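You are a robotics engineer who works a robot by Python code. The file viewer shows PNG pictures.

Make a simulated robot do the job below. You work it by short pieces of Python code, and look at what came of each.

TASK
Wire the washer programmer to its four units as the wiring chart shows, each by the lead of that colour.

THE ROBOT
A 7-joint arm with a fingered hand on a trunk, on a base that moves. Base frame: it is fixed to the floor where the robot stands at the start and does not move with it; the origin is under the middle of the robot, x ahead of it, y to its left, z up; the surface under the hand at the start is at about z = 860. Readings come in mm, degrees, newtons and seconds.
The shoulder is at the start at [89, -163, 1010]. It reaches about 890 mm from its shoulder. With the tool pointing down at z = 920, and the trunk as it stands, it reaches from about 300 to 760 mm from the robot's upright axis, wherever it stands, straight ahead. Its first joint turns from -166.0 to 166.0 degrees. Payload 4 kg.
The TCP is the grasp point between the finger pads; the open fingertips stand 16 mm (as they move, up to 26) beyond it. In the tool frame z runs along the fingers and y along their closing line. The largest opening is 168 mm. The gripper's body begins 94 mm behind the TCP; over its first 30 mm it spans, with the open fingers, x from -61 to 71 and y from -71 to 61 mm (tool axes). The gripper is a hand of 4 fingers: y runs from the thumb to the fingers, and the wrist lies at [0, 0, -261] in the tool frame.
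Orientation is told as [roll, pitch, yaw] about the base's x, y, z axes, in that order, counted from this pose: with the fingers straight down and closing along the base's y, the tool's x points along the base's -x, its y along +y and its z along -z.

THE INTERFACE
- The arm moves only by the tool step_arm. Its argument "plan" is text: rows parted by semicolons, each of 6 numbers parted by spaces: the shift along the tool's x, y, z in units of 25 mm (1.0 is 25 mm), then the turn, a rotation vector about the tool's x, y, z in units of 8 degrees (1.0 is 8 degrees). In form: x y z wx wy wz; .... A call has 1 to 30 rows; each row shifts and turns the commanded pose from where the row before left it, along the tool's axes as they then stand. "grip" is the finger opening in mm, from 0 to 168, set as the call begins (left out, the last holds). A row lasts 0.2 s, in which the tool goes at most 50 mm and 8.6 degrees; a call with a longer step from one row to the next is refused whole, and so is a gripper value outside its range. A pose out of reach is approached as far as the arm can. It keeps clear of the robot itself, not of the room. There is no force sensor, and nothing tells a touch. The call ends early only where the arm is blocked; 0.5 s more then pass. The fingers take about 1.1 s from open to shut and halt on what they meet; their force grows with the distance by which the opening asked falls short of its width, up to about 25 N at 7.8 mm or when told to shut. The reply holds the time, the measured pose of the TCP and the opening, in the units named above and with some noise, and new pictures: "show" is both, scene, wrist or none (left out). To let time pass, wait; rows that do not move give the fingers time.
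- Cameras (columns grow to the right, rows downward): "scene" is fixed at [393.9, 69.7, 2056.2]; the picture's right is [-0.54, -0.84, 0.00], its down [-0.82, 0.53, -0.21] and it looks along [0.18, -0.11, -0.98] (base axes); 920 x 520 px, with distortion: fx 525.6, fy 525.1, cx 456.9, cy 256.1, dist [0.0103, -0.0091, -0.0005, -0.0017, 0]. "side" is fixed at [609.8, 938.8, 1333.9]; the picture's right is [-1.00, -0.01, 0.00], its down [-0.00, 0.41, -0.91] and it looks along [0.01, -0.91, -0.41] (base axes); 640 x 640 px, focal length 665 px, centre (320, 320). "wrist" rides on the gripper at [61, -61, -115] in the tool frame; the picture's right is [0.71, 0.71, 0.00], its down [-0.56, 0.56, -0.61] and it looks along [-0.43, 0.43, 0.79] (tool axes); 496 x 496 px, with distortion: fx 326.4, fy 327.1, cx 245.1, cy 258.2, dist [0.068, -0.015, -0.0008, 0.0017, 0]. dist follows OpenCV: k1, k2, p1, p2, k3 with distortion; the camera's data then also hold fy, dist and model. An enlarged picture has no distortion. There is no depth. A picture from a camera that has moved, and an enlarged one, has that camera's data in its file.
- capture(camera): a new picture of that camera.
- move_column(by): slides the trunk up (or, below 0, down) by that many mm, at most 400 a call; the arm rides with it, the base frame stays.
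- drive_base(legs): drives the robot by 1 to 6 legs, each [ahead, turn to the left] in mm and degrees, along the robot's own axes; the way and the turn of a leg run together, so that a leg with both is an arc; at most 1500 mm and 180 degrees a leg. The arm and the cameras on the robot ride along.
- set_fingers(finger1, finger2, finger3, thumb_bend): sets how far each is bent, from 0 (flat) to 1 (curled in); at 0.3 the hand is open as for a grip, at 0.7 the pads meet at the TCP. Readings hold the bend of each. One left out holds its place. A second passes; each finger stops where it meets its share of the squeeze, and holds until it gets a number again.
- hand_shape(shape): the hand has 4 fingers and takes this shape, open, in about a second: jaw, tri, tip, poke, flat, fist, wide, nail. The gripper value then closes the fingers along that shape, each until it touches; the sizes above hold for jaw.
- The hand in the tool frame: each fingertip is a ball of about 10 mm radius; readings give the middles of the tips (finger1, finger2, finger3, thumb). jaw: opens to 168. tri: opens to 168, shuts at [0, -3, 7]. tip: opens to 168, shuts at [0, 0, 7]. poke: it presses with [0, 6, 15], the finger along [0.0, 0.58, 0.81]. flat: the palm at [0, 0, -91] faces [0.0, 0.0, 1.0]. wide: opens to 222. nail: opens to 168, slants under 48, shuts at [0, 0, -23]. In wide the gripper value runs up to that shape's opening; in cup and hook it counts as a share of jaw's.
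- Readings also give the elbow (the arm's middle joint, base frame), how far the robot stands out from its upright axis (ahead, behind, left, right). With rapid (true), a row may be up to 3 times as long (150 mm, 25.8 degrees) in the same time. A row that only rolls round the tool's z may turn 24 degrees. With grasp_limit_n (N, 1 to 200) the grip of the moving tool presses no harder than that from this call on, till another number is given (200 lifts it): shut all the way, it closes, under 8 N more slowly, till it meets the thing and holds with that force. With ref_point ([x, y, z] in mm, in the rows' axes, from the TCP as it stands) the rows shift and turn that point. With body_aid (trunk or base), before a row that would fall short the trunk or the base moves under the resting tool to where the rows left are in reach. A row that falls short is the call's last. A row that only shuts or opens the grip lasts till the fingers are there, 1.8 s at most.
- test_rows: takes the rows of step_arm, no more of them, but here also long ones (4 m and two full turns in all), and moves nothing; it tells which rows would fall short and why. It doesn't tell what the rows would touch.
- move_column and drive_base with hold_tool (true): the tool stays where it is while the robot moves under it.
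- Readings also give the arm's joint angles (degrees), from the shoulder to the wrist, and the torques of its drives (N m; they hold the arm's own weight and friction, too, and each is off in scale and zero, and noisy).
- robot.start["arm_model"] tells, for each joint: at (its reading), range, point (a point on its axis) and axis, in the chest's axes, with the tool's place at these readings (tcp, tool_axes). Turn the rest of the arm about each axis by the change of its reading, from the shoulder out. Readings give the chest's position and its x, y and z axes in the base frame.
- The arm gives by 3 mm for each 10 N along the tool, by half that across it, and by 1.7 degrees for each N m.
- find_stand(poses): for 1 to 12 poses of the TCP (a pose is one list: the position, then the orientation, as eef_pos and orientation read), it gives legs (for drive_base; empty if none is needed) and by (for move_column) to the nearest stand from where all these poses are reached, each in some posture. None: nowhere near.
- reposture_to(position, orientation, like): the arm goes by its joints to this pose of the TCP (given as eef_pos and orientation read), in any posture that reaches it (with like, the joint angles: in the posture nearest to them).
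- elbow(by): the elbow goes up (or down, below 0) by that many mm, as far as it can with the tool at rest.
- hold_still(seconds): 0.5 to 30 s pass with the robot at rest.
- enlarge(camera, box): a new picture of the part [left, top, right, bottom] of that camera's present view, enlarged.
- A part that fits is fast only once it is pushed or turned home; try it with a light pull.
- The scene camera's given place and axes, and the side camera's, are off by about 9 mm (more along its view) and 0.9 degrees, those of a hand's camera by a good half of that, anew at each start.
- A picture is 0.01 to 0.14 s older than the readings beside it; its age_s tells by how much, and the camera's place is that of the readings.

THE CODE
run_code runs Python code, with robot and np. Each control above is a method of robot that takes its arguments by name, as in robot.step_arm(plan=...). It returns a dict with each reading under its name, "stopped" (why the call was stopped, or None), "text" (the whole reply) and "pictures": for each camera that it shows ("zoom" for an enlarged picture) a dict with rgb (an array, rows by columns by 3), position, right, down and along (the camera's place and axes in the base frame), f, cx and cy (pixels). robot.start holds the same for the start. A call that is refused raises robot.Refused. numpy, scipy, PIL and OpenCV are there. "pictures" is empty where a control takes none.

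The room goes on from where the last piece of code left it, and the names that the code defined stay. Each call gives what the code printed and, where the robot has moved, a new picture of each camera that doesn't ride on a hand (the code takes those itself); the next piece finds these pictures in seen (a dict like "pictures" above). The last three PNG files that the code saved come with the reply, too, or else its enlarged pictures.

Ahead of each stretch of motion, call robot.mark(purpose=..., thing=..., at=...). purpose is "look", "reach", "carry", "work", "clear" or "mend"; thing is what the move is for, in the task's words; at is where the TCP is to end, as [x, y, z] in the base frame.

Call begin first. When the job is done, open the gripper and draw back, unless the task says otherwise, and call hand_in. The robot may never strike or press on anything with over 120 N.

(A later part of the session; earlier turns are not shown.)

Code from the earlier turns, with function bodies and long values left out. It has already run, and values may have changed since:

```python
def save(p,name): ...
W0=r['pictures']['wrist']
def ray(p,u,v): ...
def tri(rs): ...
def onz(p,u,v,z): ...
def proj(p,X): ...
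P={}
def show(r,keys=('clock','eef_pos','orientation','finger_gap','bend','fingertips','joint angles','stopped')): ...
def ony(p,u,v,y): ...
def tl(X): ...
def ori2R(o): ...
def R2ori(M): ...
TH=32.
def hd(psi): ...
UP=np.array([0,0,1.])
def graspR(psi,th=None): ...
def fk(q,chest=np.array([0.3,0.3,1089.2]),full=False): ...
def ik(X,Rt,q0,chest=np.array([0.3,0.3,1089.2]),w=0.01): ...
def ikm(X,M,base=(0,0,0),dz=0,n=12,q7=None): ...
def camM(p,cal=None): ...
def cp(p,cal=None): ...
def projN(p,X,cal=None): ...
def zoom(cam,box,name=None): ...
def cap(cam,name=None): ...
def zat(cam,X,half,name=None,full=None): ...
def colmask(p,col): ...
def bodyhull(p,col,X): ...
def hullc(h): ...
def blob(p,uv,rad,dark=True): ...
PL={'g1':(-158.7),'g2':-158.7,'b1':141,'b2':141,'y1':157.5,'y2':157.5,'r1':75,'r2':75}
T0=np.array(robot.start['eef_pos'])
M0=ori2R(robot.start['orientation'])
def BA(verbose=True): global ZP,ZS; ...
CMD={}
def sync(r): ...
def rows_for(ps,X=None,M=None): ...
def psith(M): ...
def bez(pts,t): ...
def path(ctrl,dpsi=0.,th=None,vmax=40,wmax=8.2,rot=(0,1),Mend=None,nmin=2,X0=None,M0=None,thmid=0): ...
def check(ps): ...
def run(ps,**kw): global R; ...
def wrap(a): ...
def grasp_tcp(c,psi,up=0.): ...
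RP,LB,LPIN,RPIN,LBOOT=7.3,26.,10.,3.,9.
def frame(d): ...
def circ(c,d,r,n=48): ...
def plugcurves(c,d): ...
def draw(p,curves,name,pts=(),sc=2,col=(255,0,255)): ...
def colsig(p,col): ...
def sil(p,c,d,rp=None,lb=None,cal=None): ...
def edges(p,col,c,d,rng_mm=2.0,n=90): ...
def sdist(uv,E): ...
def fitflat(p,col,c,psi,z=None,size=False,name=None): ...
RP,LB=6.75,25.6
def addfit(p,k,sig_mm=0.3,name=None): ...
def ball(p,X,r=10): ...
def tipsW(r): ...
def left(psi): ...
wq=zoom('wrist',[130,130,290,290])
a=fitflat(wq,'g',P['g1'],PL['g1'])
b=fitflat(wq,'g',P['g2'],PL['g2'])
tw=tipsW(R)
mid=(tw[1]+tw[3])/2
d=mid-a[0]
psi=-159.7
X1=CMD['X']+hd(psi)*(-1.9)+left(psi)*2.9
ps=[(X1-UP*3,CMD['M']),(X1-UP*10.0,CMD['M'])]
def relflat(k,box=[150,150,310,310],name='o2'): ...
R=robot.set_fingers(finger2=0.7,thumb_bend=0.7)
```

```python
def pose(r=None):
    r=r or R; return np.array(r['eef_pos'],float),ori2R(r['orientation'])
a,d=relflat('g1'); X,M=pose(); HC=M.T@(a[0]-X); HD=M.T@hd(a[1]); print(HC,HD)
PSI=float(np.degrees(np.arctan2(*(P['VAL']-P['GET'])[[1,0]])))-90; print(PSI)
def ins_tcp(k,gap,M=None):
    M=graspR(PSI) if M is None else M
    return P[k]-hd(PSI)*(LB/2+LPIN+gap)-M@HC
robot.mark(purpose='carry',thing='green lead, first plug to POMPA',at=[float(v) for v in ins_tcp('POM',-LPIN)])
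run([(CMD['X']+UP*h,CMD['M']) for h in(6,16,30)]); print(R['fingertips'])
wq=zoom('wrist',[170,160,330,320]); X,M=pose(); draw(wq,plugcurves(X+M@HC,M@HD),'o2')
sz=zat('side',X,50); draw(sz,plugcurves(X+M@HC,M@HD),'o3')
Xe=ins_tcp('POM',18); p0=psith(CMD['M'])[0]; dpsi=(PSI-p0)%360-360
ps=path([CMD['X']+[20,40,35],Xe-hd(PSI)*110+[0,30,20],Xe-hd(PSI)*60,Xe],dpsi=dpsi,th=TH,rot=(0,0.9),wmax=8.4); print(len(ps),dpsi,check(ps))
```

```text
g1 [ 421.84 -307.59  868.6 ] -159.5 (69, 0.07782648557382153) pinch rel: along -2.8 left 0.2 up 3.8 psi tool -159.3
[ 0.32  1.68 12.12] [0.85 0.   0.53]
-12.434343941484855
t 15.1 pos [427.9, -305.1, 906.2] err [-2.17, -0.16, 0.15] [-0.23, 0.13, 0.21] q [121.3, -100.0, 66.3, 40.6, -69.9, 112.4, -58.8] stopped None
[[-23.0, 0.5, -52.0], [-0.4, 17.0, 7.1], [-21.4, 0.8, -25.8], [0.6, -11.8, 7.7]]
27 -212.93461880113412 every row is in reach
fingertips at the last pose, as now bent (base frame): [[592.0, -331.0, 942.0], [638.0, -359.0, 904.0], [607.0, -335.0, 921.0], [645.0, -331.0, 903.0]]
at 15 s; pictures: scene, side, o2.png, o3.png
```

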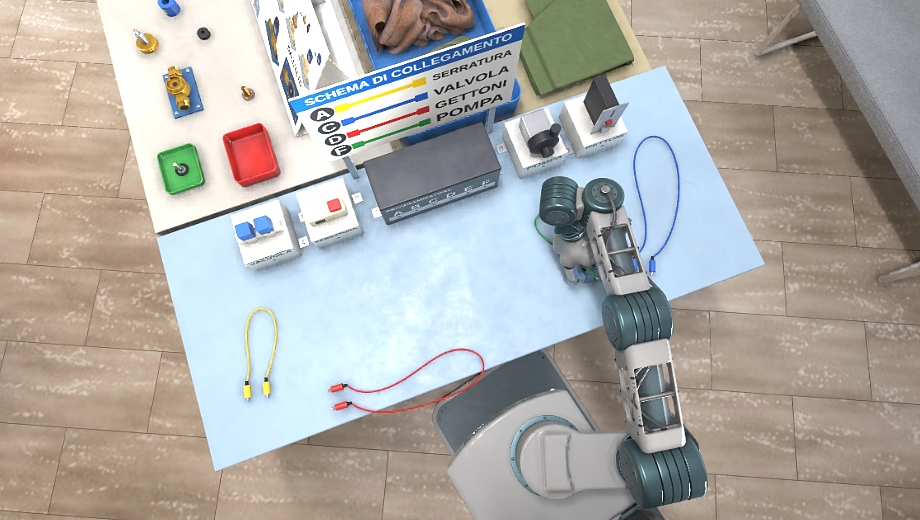

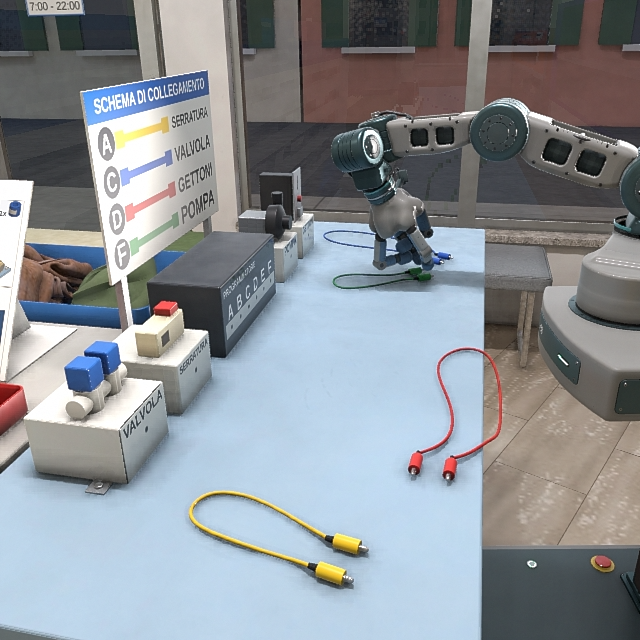

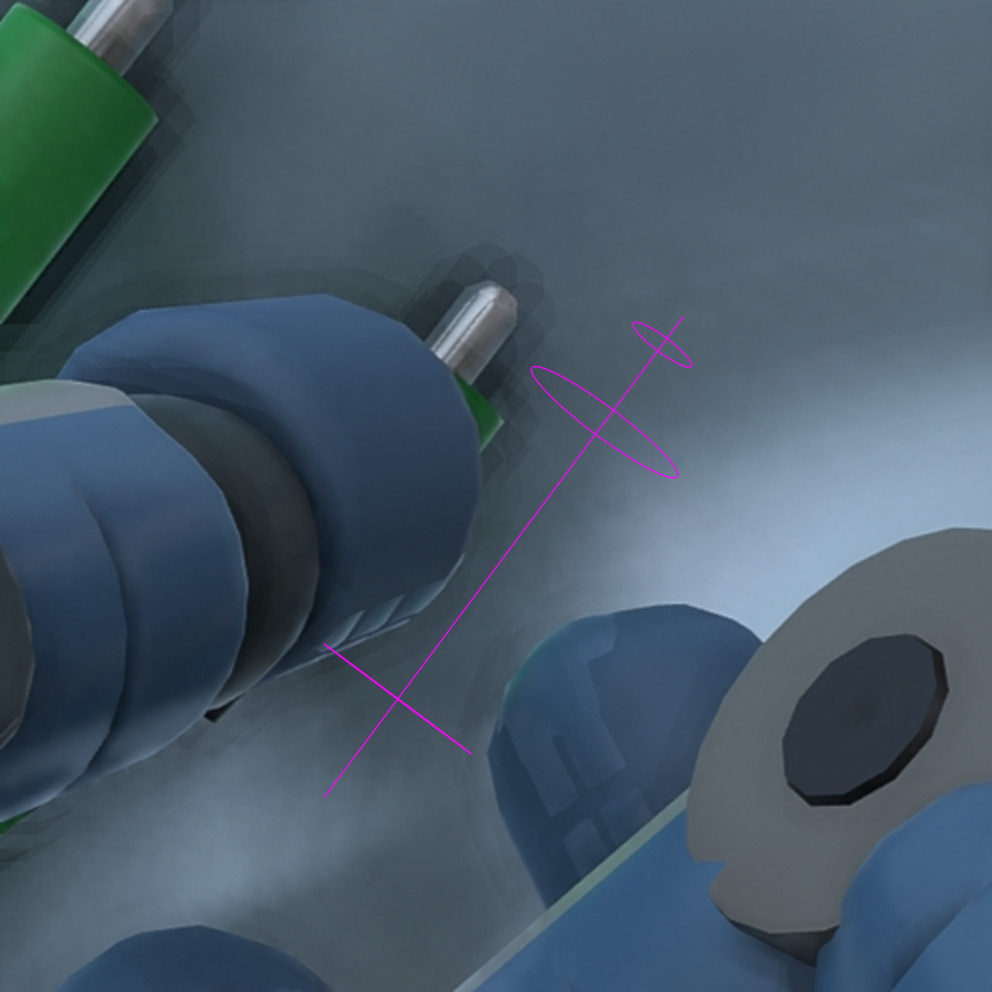

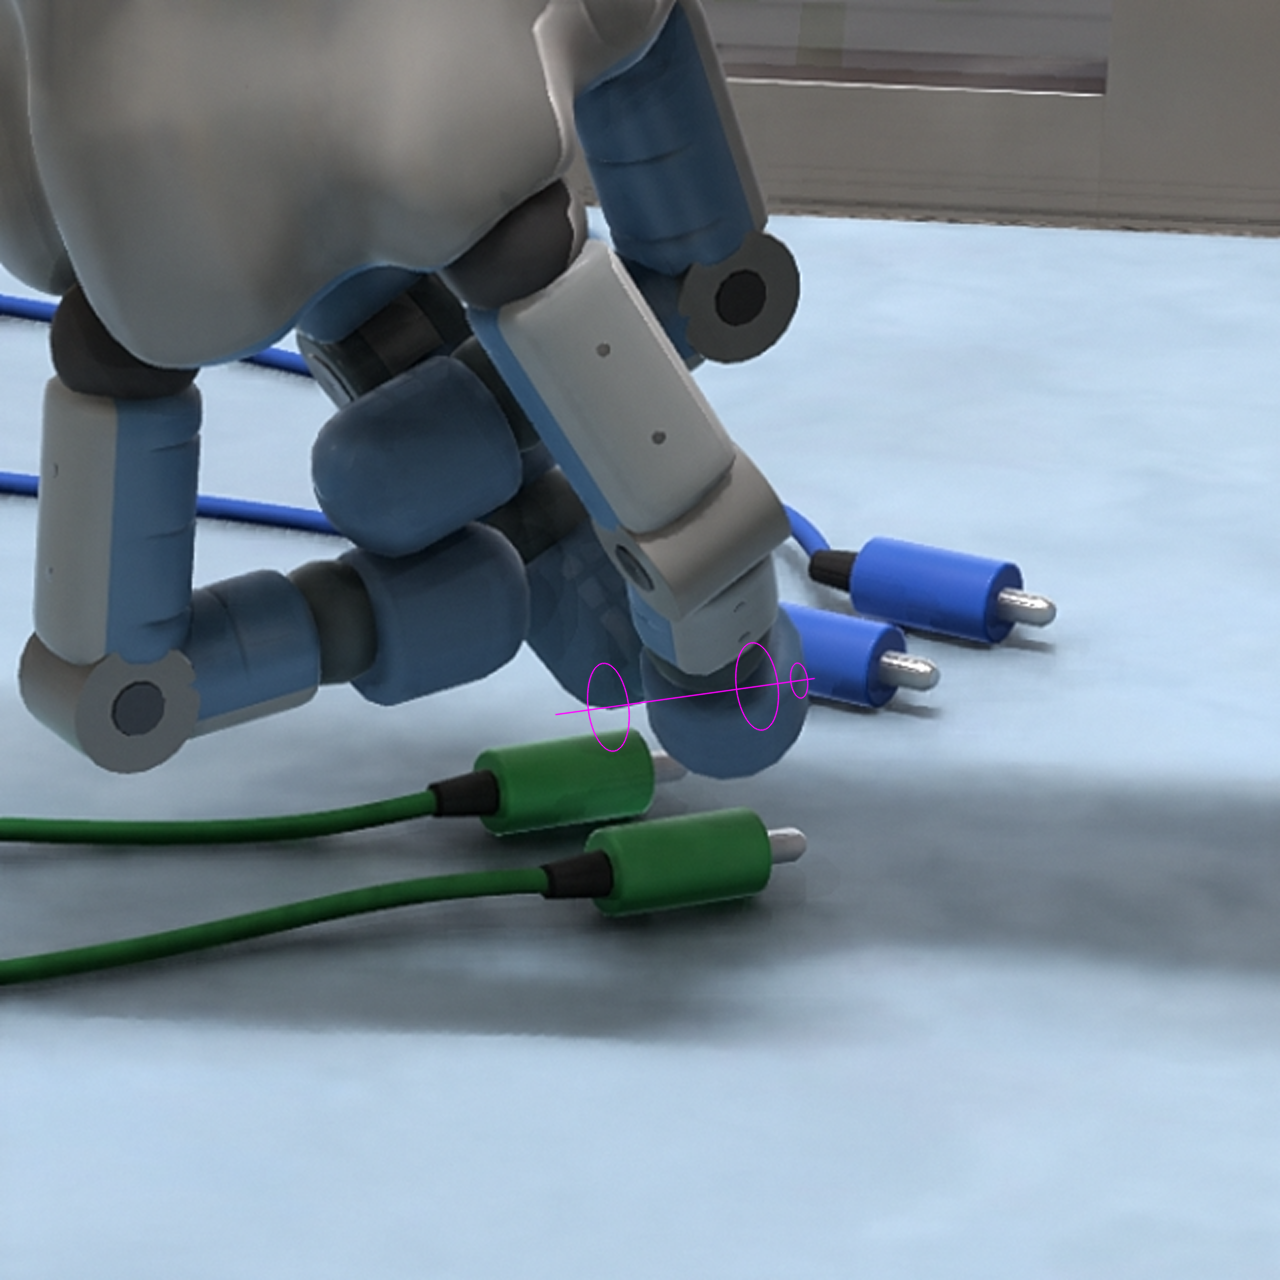

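```python
print(R['bend'])
P['g1']=a[0].copy(); psi=-159.5
robot.mark(purpose='mend',thing='green lead, first plug (grip anew)',at=[429.,-305.,879.])
R=robot.set_fingers(finger2=0.645,thumb_bend=0.645); show(R)
ZT=7.3; LIFT=4.3
Xg=grasp_tcp(P['g1'],psi)-left(psi)*0.8; print(Xg)
Xg=Xg-np.array([-1.5,0.3,0.5])
run([(Xg+UP*12,CMD['M']),(Xg+UP*3,CMD['M']),(Xg,CMD['M'])]); print(R['fingertips'],R['joint torques'])
a,d=relflat('g1'); print(tipsW(R))
```

```text
[1.0, 0.67, 0.73, 0.7]
clock 16.0
eef_pos [428.0, -305.2, 906.1]
orientation [-0.2, 32.2, 20.6]
finger_gap 52.1
bend [1.0, 0.64, 0.73, 0.64]
fingertips [[-23.0, 0.5, -52.0], [0.3, 22.1, 7.1], [-21.4, 0.8, -25.8], [-0.1, -21.7, 7.8]]
joint angles [121.2, -99.9, 66.3, 40.6, -69.9, 112.4, -58.8]
stopped None
[ 429.4  -303.91  879.09]
t 16.9 pos [430.1, -303.7, 879.2] err [-0.8, 0.51, 0.61] [-0.23, 0.13, 0.21] q [121.4, -100.1, 71.6, 36.7, -72.7, 112.0, -55.7] stopped None
[[-23.0, 0.5, -52.0], [0.3, 22.1, 7.1], [-21.4, 0.8, -25.8], [-0.1, -21.7, 7.8]] [-0.3, 0.5, -16.63, -4.46, -0.31, 1.03, 0.11]
g1 [ 422.33 -307.84  868.6 ] -159.6 (90, 0.11799502703039383) pinch rel: along -4.7 left -1.3 up 4.3 psi tool -159.3
[array([ 474.01, -286.47,  910.94]), array([ 418.52, -284.47,  873.29]), array([ 459.61, -291.66,  889.63]), array([ 433.97, -325.46,  872.61])]
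at 17 s; pictures: scene, side, o2.png
```

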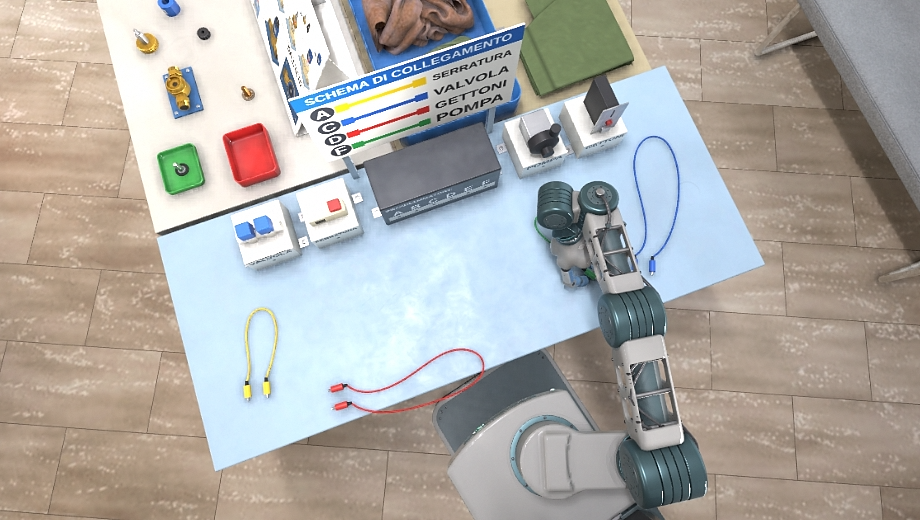

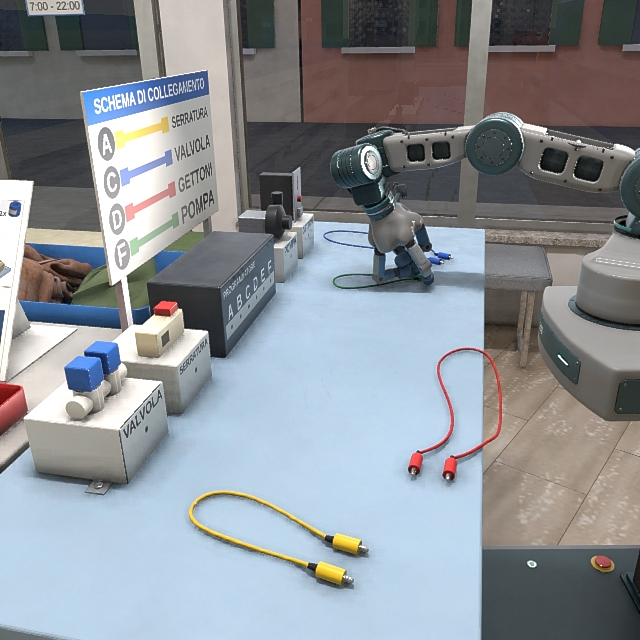

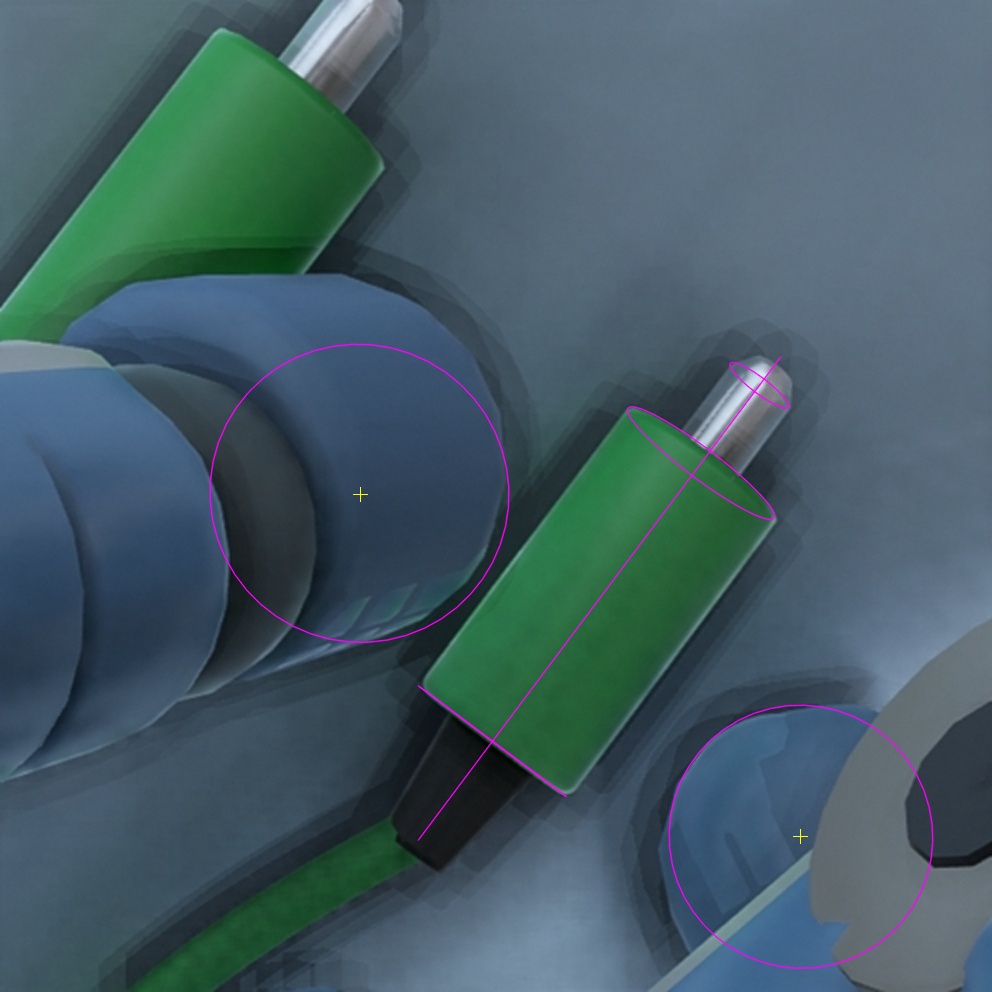

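```python
R=robot.set_fingers(finger2=0.8,thumb_bend=0.8); show(R); print(R['joint torques'])
a,d=relflat('g1')
sz=zat('side',P['g1']+UP*20,50,'sz')
```

```text
clock 18.2
eef_pos [430.3, -304.8, 882.8]
orientation [-0.3, 32.1, 20.6]
finger_gap 38.2
bend [1.0, 0.68, 0.73, 0.83]
fingertips [[-23.0, 0.5, -52.0], [0.2, 16.4, 4.4], [-21.4, 0.8, -25.8], [0.7, 5.9, -3.7]]
joint angles [121.3, -100.0, 71.1, 36.9, -72.6, 112.1, -55.9]
stopped None
[0.2, 0.03, -14.18, -3.61, -0.36, -0.16, 0.11]
g1 [ 420.76 -302.    868.6 ] -155.6 (40, 0.08126861895760792) pinch rel: along -7.7 left -4.7 up 14.1 psi tool -159.2
at 19 s; pictures: scene, side, o2.png, sz.png
```

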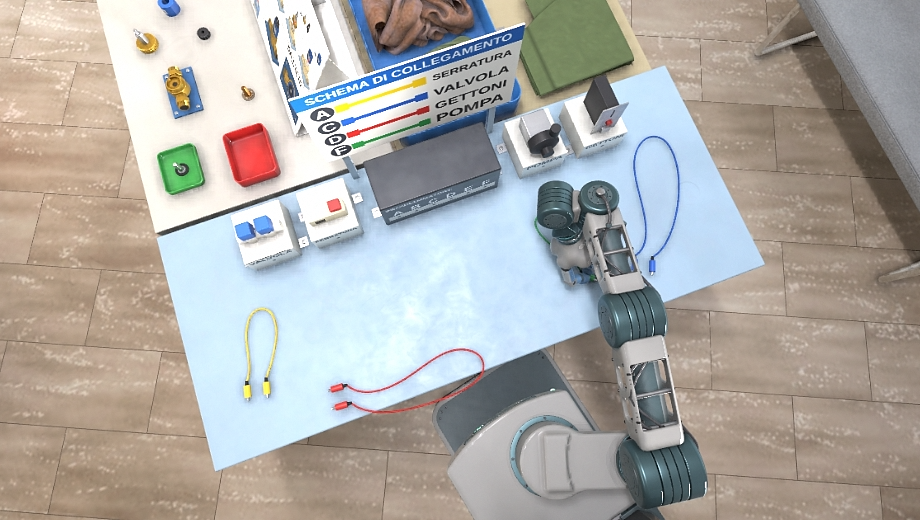

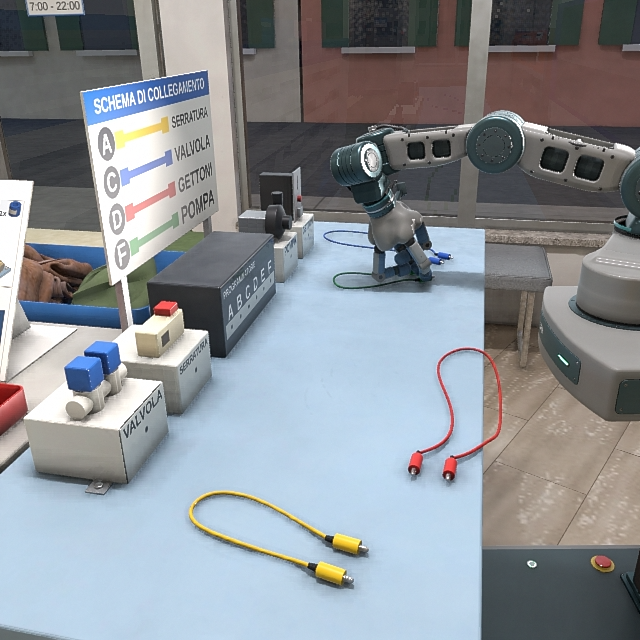

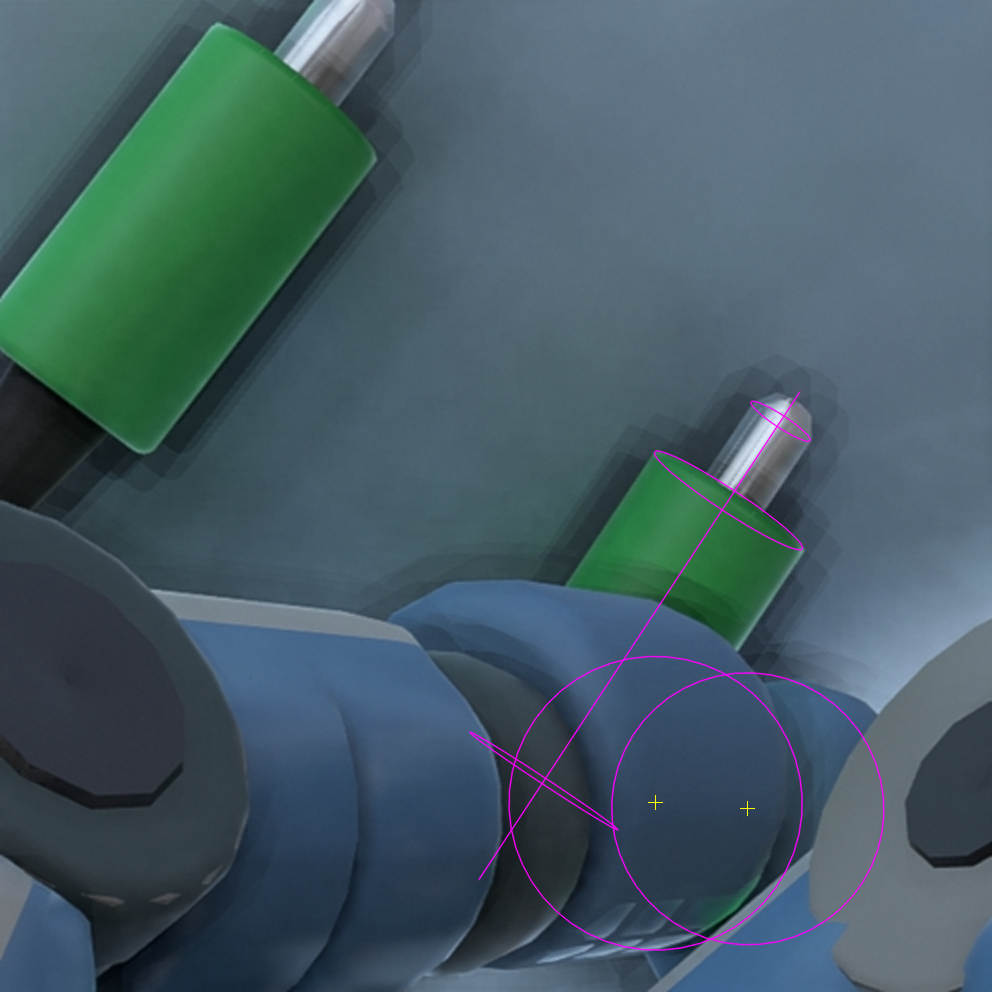

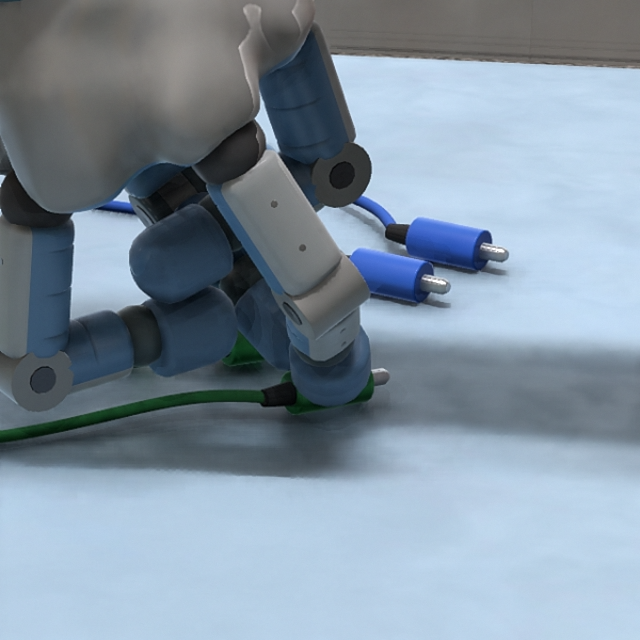

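```python
run([(CMD['X']+UP*h,CMD['M']) for h in(6,14)])
print(R['fingertips'],R['bend'],R['joint torques'])
R=robot.set_fingers(finger2=0.65,thumb_bend=0.65); show(R); print(R['joint torques'])
P['g1']=a[0].copy(); PL['g1']=a[1]
a,d=relflat('g1',[140,140,300,300])
sz=zat('side',P['g1']+UP*20,50,'sz')
```

```text
t 19.2 pos [430.6, -304.7, 892.4] err [-0.3, -0.49, -0.19] [-0.11, 0.06, -0.05] q [121.0, -99.6, 68.7, 39.0, -71.7, 112.1, -56.8] stopped None
[[-23.0, 0.5, -52.0], [0.3, 14.3, 3.7], [-21.4, 0.8, -25.8], [0.1, 3.7, -2.3]] [1.0, 0.68, 0.73, 0.8] [-0.45, 0.87, -16.04, -4.18, -0.07, 1.13, 0.03]
clock 20.2
eef_pos [430.7, -304.8, 892.0]
orientation [-0.2, 32.2, 20.6]
finger_gap 51.2
bend [1.0, 0.65, 0.73, 0.65]
fingertips [[-23.0, 0.5, -52.0], [-0.3, 20.2, 6.5], [-21.4, 0.8, -25.8], [0.3, -19.7, 7.0]]
joint angles [120.9, -99.6, 68.8, 39.0, -71.7, 112.1, -56.9]
stopped None
[-0.01, 0.29, -16.45, -4.28, -0.21, 1.1, 0.08]
g1 [ 422.3  -304.27  868.6 ] -157.8 (87, 0.08447749654325235) pinch rel: along -4.0 left 3.3 up 17.7 psi tool -159.3
at 20 s; pictures: scene, side, o2.png, sz.png
```

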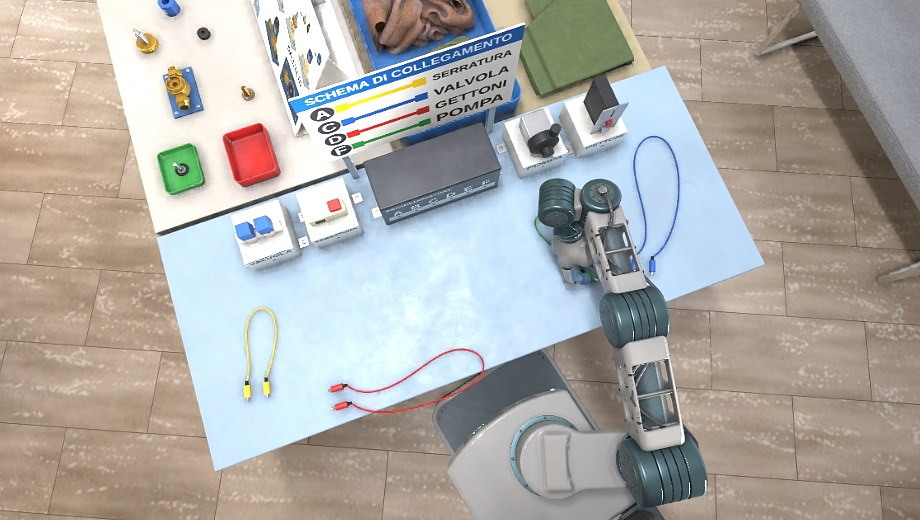

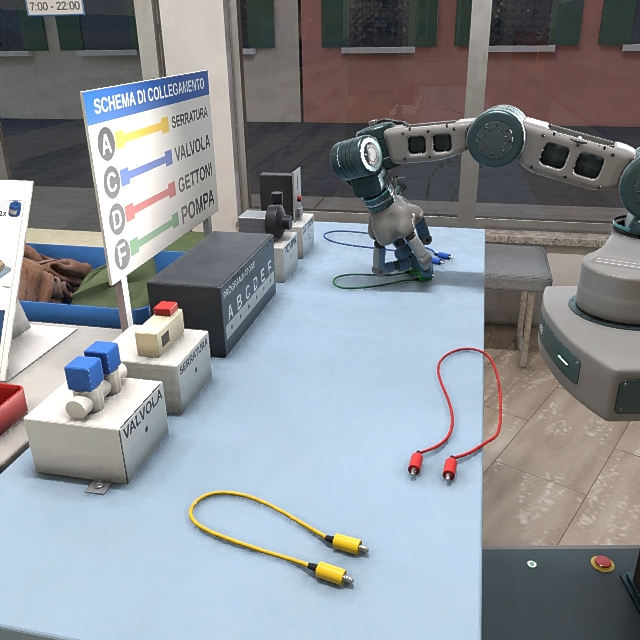

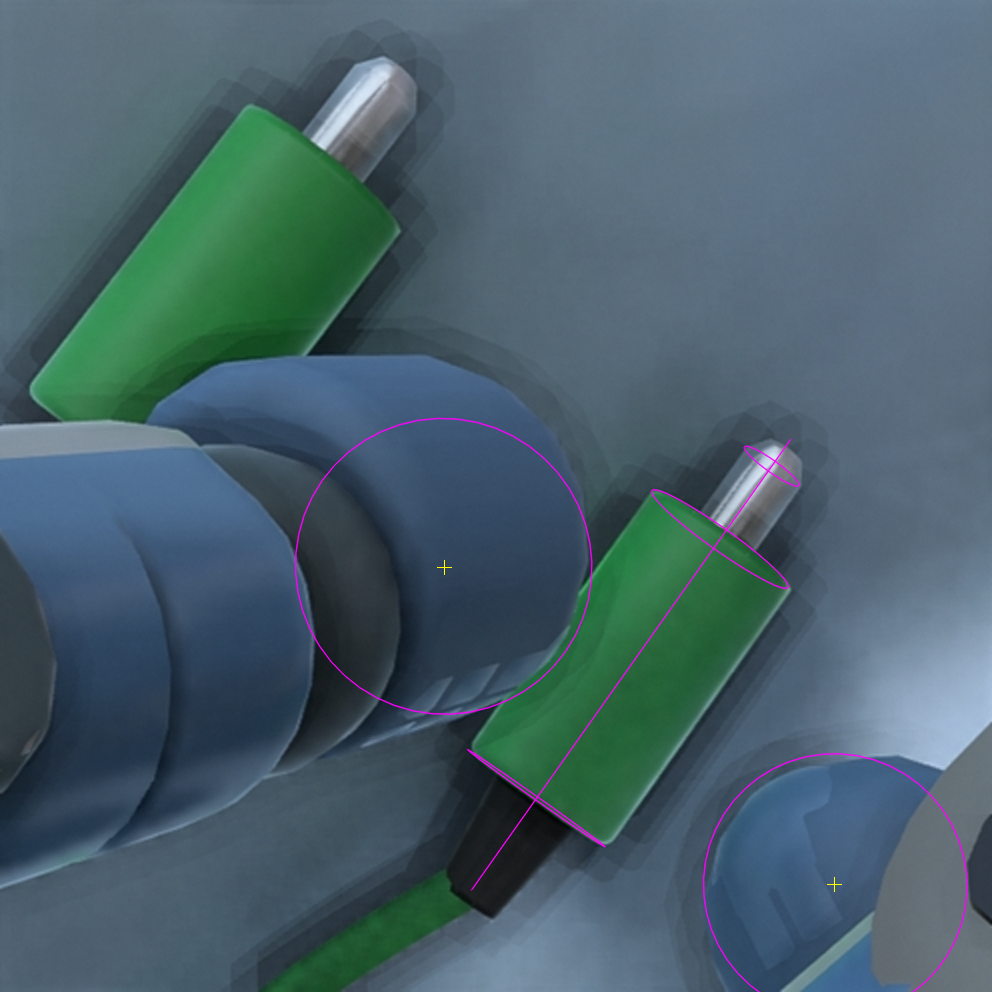

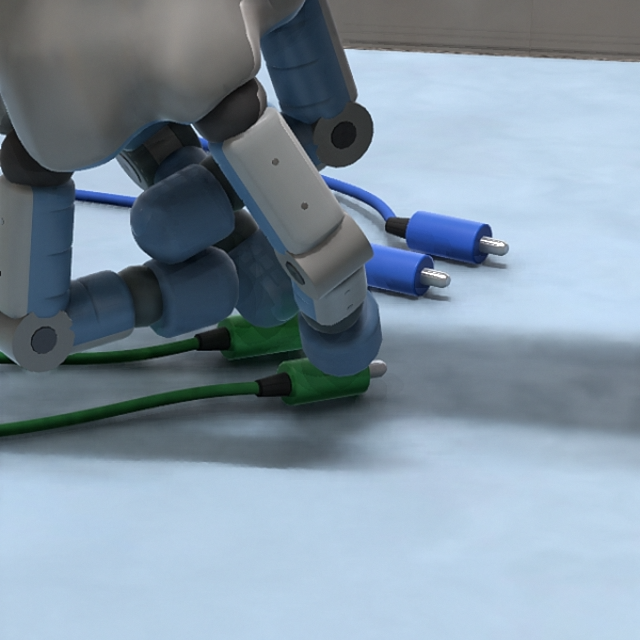

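```python
psi=a[1]; P['g1']=a[0].copy(); PL['g1']=psi
X,M=pose(); Mn=graspR(psi)
Xg=grasp_tcp(P['g1'],psi); Xg[2]=879.0; print(Xg)
Xg=Xg-np.array([-0.6,0.3,0.6])
run([(Xg+UP*6,Mn),(Xg,Mn)]); print(R['fingertips'],R['joint torques'])
a,d=relflat('g1')
if abs(d@left(a[1]))<2 and R['eef_pos'][2]<879.7:
    R=robot.set_fingers(finger2=0.7,thumb_bend=0.7); show(R); print(R['joint torques'])
    a,d=relflat('g1',name='o3')
```

```text
[ 430.05 -301.1   879.  ]
t 21.1 pos [429.1, -301.9, 880.2] err [-1.55, -0.5, 1.8] [-0.23, 0.12, -0.04] q [121.8, -100.9, 71.5, 36.9, -74.3, 112.3, -55.1] stopped None
[[-23.0, 0.5, -52.0], [-0.3, 20.2, 6.5], [-21.4, 0.8, -25.8], [0.3, -19.7, 7.0]] [0.1, 0.14, -16.78, -4.31, -0.15, 1.05, 0.09]
g1 [ 422.12 -303.74  868.6 ] -158.1 (90, 0.09998961142821988) pinch rel: along -3.6 left 0.7 up 5.9 psi tool -157.8
at 21 s; pictures: scene, side, o2.png
```

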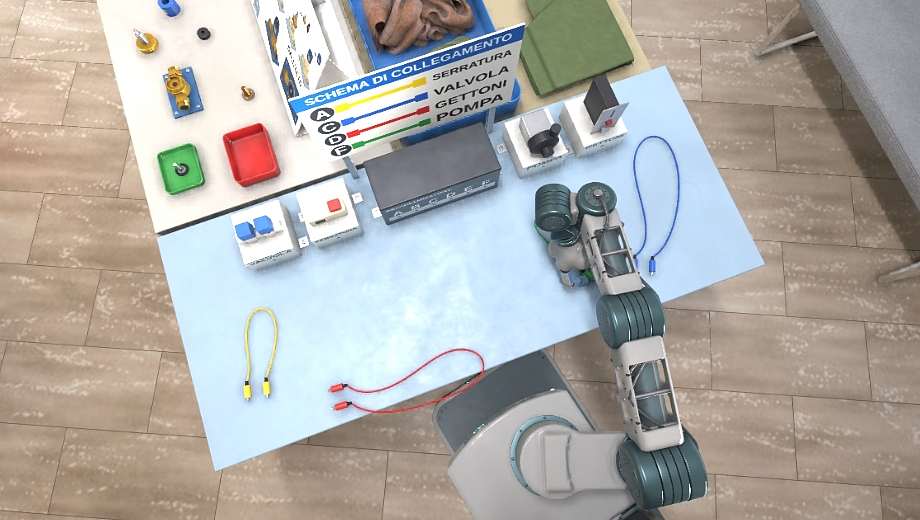

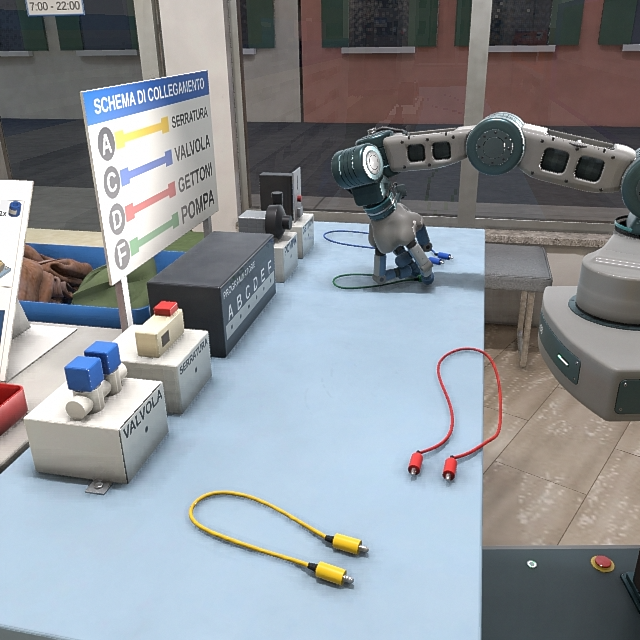

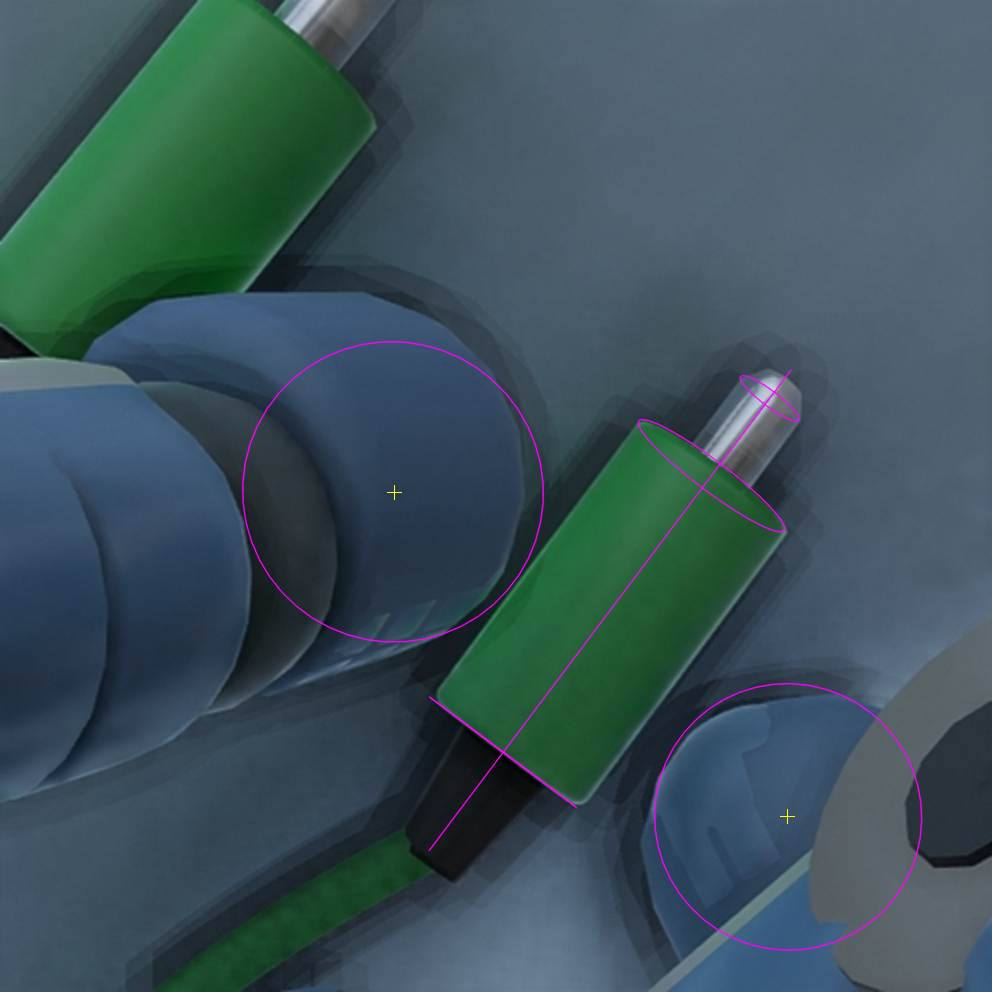

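```python
run([(CMD['X']-UP*1.6-hd(psi)*0.8-left(psi)*0.5,CMD['M'])]); print(R['fingertips'],R['joint torques'])
a,d=relflat('g1')
sz=zat('side',P['g1']+UP*10,27,'sz')
```

```text
t 21.8 pos [428.5, -300.9, 878.2] err [-2.7, -0.27, 1.4] [-0.19, 0.25, -0.09] q [123.5, -102.7, 73.3, 33.9, -71.4, 112.6, -58.2] stopped None
[[-23.0, 0.5, -52.0], [-0.3, 20.2, 6.5], [-21.4, 0.8, -25.8], [0.7, -20.1, 6.0]] [0.04, 0.44, -16.59, -4.11, -0.31, 0.91, 0.07]
g1 [ 421.91 -304.07  868.6 ] -158.2 (90, 0.08771344132868036) pinch rel: along -3.8 left -0.5 up 4.4 psi tool -157.8
at 22 s; pictures: scene, side, o2.png, sz.png
```

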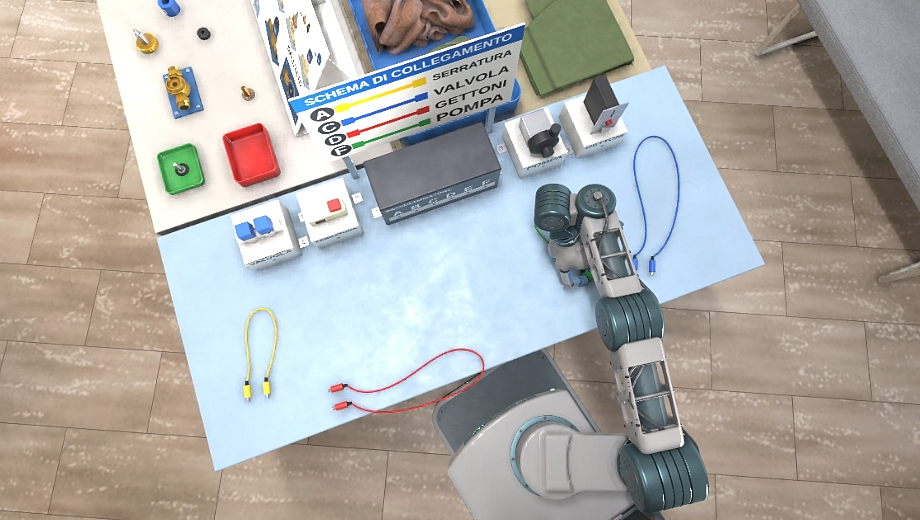

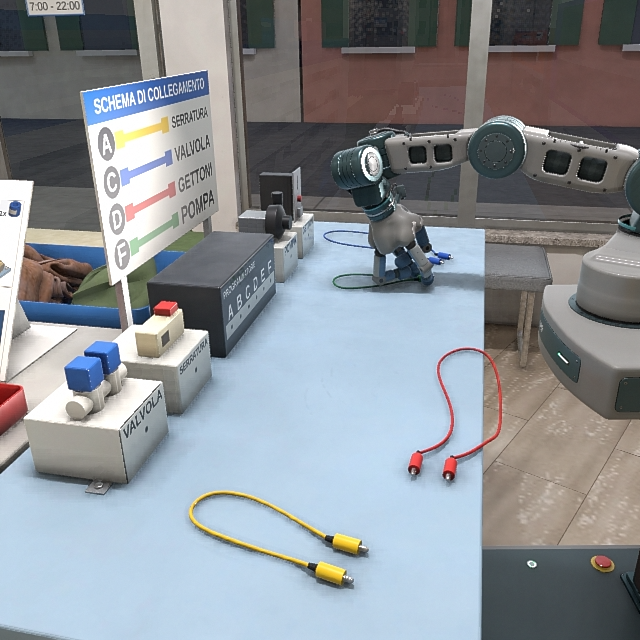

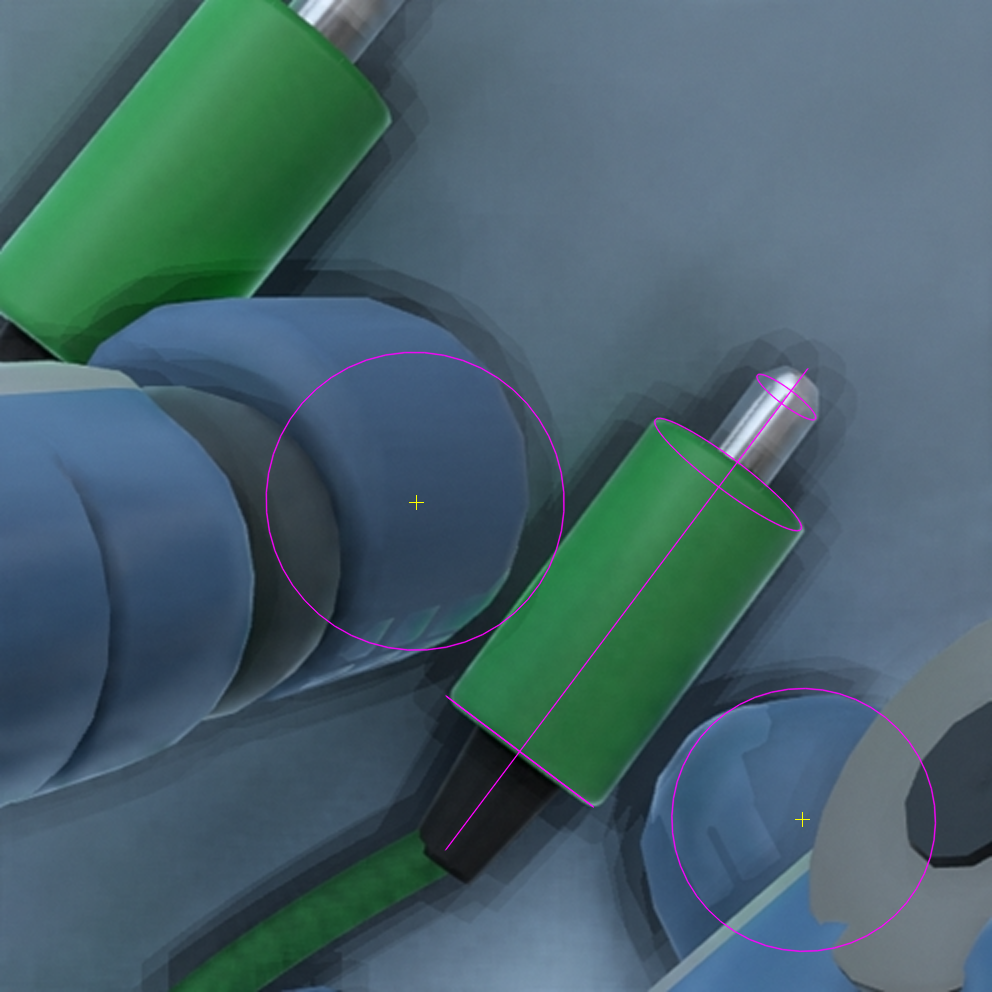

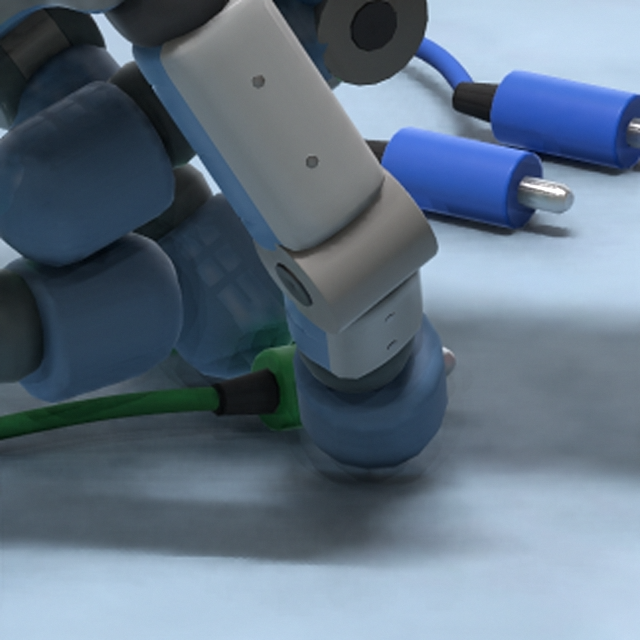

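```python
_M=np.column_stack([W0['right'],W0['down'],W0['along']]); u_,_,vt_=np.linalg.svd(_M); _M=u_@vt_
MHC=np.column_stack([np.array([1,1,0])/2**.5,M0.T@_M[:,1],M0.T@_M[:,2]]); 
ang=np.arctan2(np.hypot(*MHC[:2,2]),MHC[2,2]); s_,c_=np.sin(ang),np.cos(ang)
MHC=np.column_stack([np.array([1,1,0])/2**.5,[-c_/2**.5,c_/2**.5,-s_],[-s_/2**.5,s_/2**.5,c_]]); THC=M0.T@(np.array(W0['position'])-T0); print(np.degrees(ang),THC,M0.T@_M-MHC)
def toolp(p):
    M=np.column_stack([p['right'],p['down'],p['along']]).astype(float); u,_,vt=np.linalg.svd(M); Mt=u@vt@MHC.T
    return np.array(p['position'],float)-Mt@THC,Mt
def relflat(k,box=[150,150,310,310],name='o2'):
    wq=zoom('wrist',box); a=fitflat(wq,k[0],P[k],PL[k]); X,M=toolp(wq); tw=[X+M@np.array(t) for t in R['fingertips']]; d=X+M@np.array([0,0,7.])-a[0]
    print(k,a[0],round(a[1],1),a[3:],'pinch rel: along %.1f left %.1f up %.1f'%(d@hd(a[1]),d@left(a[1]),d[2]),'psi tool',round(psith(M)[0],1),'tcp',X)
    if name: draw(wq,[ball(wq,X,9) for X in tw[1::2]]+plugcurves(a[0],hd(a[1])),name,pts=tw[1::2])
    return a,d
a,d=relflat('g1',name=None)
R=robot.set_fingers(finger2=0.7,thumb_bend=0.7); show(R); print(R['joint torques'])
a,d=relflat('g1')
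sz=zat('side',P['g1']+UP*10,27,'sz')
```

```text
37.8295466150944 [  59.8   -60.5  -116.41] [[ 0.  0.  0.]
 [-0.  0.  0.]
 [ 0.  0.  0.]]
g1 [ 421.92 -304.07  868.6 ] -158.0 (90, 0.0824518352521068) pinch rel: along -4.8 left 2.1 up 4.7 psi tool -157.8 tcp [ 430.63 -302.75  879.19]
clock 23.1
eef_pos [431.1, -301.0, 879.2]
orientation [-0.1, 32.2, 22.1]
finger_gap 50.7
bend [1.0, 0.68, 0.73, 0.68]
fingertips [[-23.0, 0.5, -52.0], [0.3, 13.5, 9.2], [-21.4, 0.8, -25.8], [0.0, -15.6, 7.4]]
joint angles [123.4, -102.6, 72.9, 34.2, -71.1, 112.6, -58.4]
stopped None
[0.16, 0.57, -14.97, -4.39, -0.38, 0.63, 0.12]
g1 [ 422.75 -305.28  868.6 ] -156.4 (23, 0.08131477958284335) pinch rel: along -5.1 left -0.1 up 5.1 psi tool -157.9 tcp [ 430.86 -301.72  879.62]
at 23 s; pictures: scene, side, o2.png, sz.png
```

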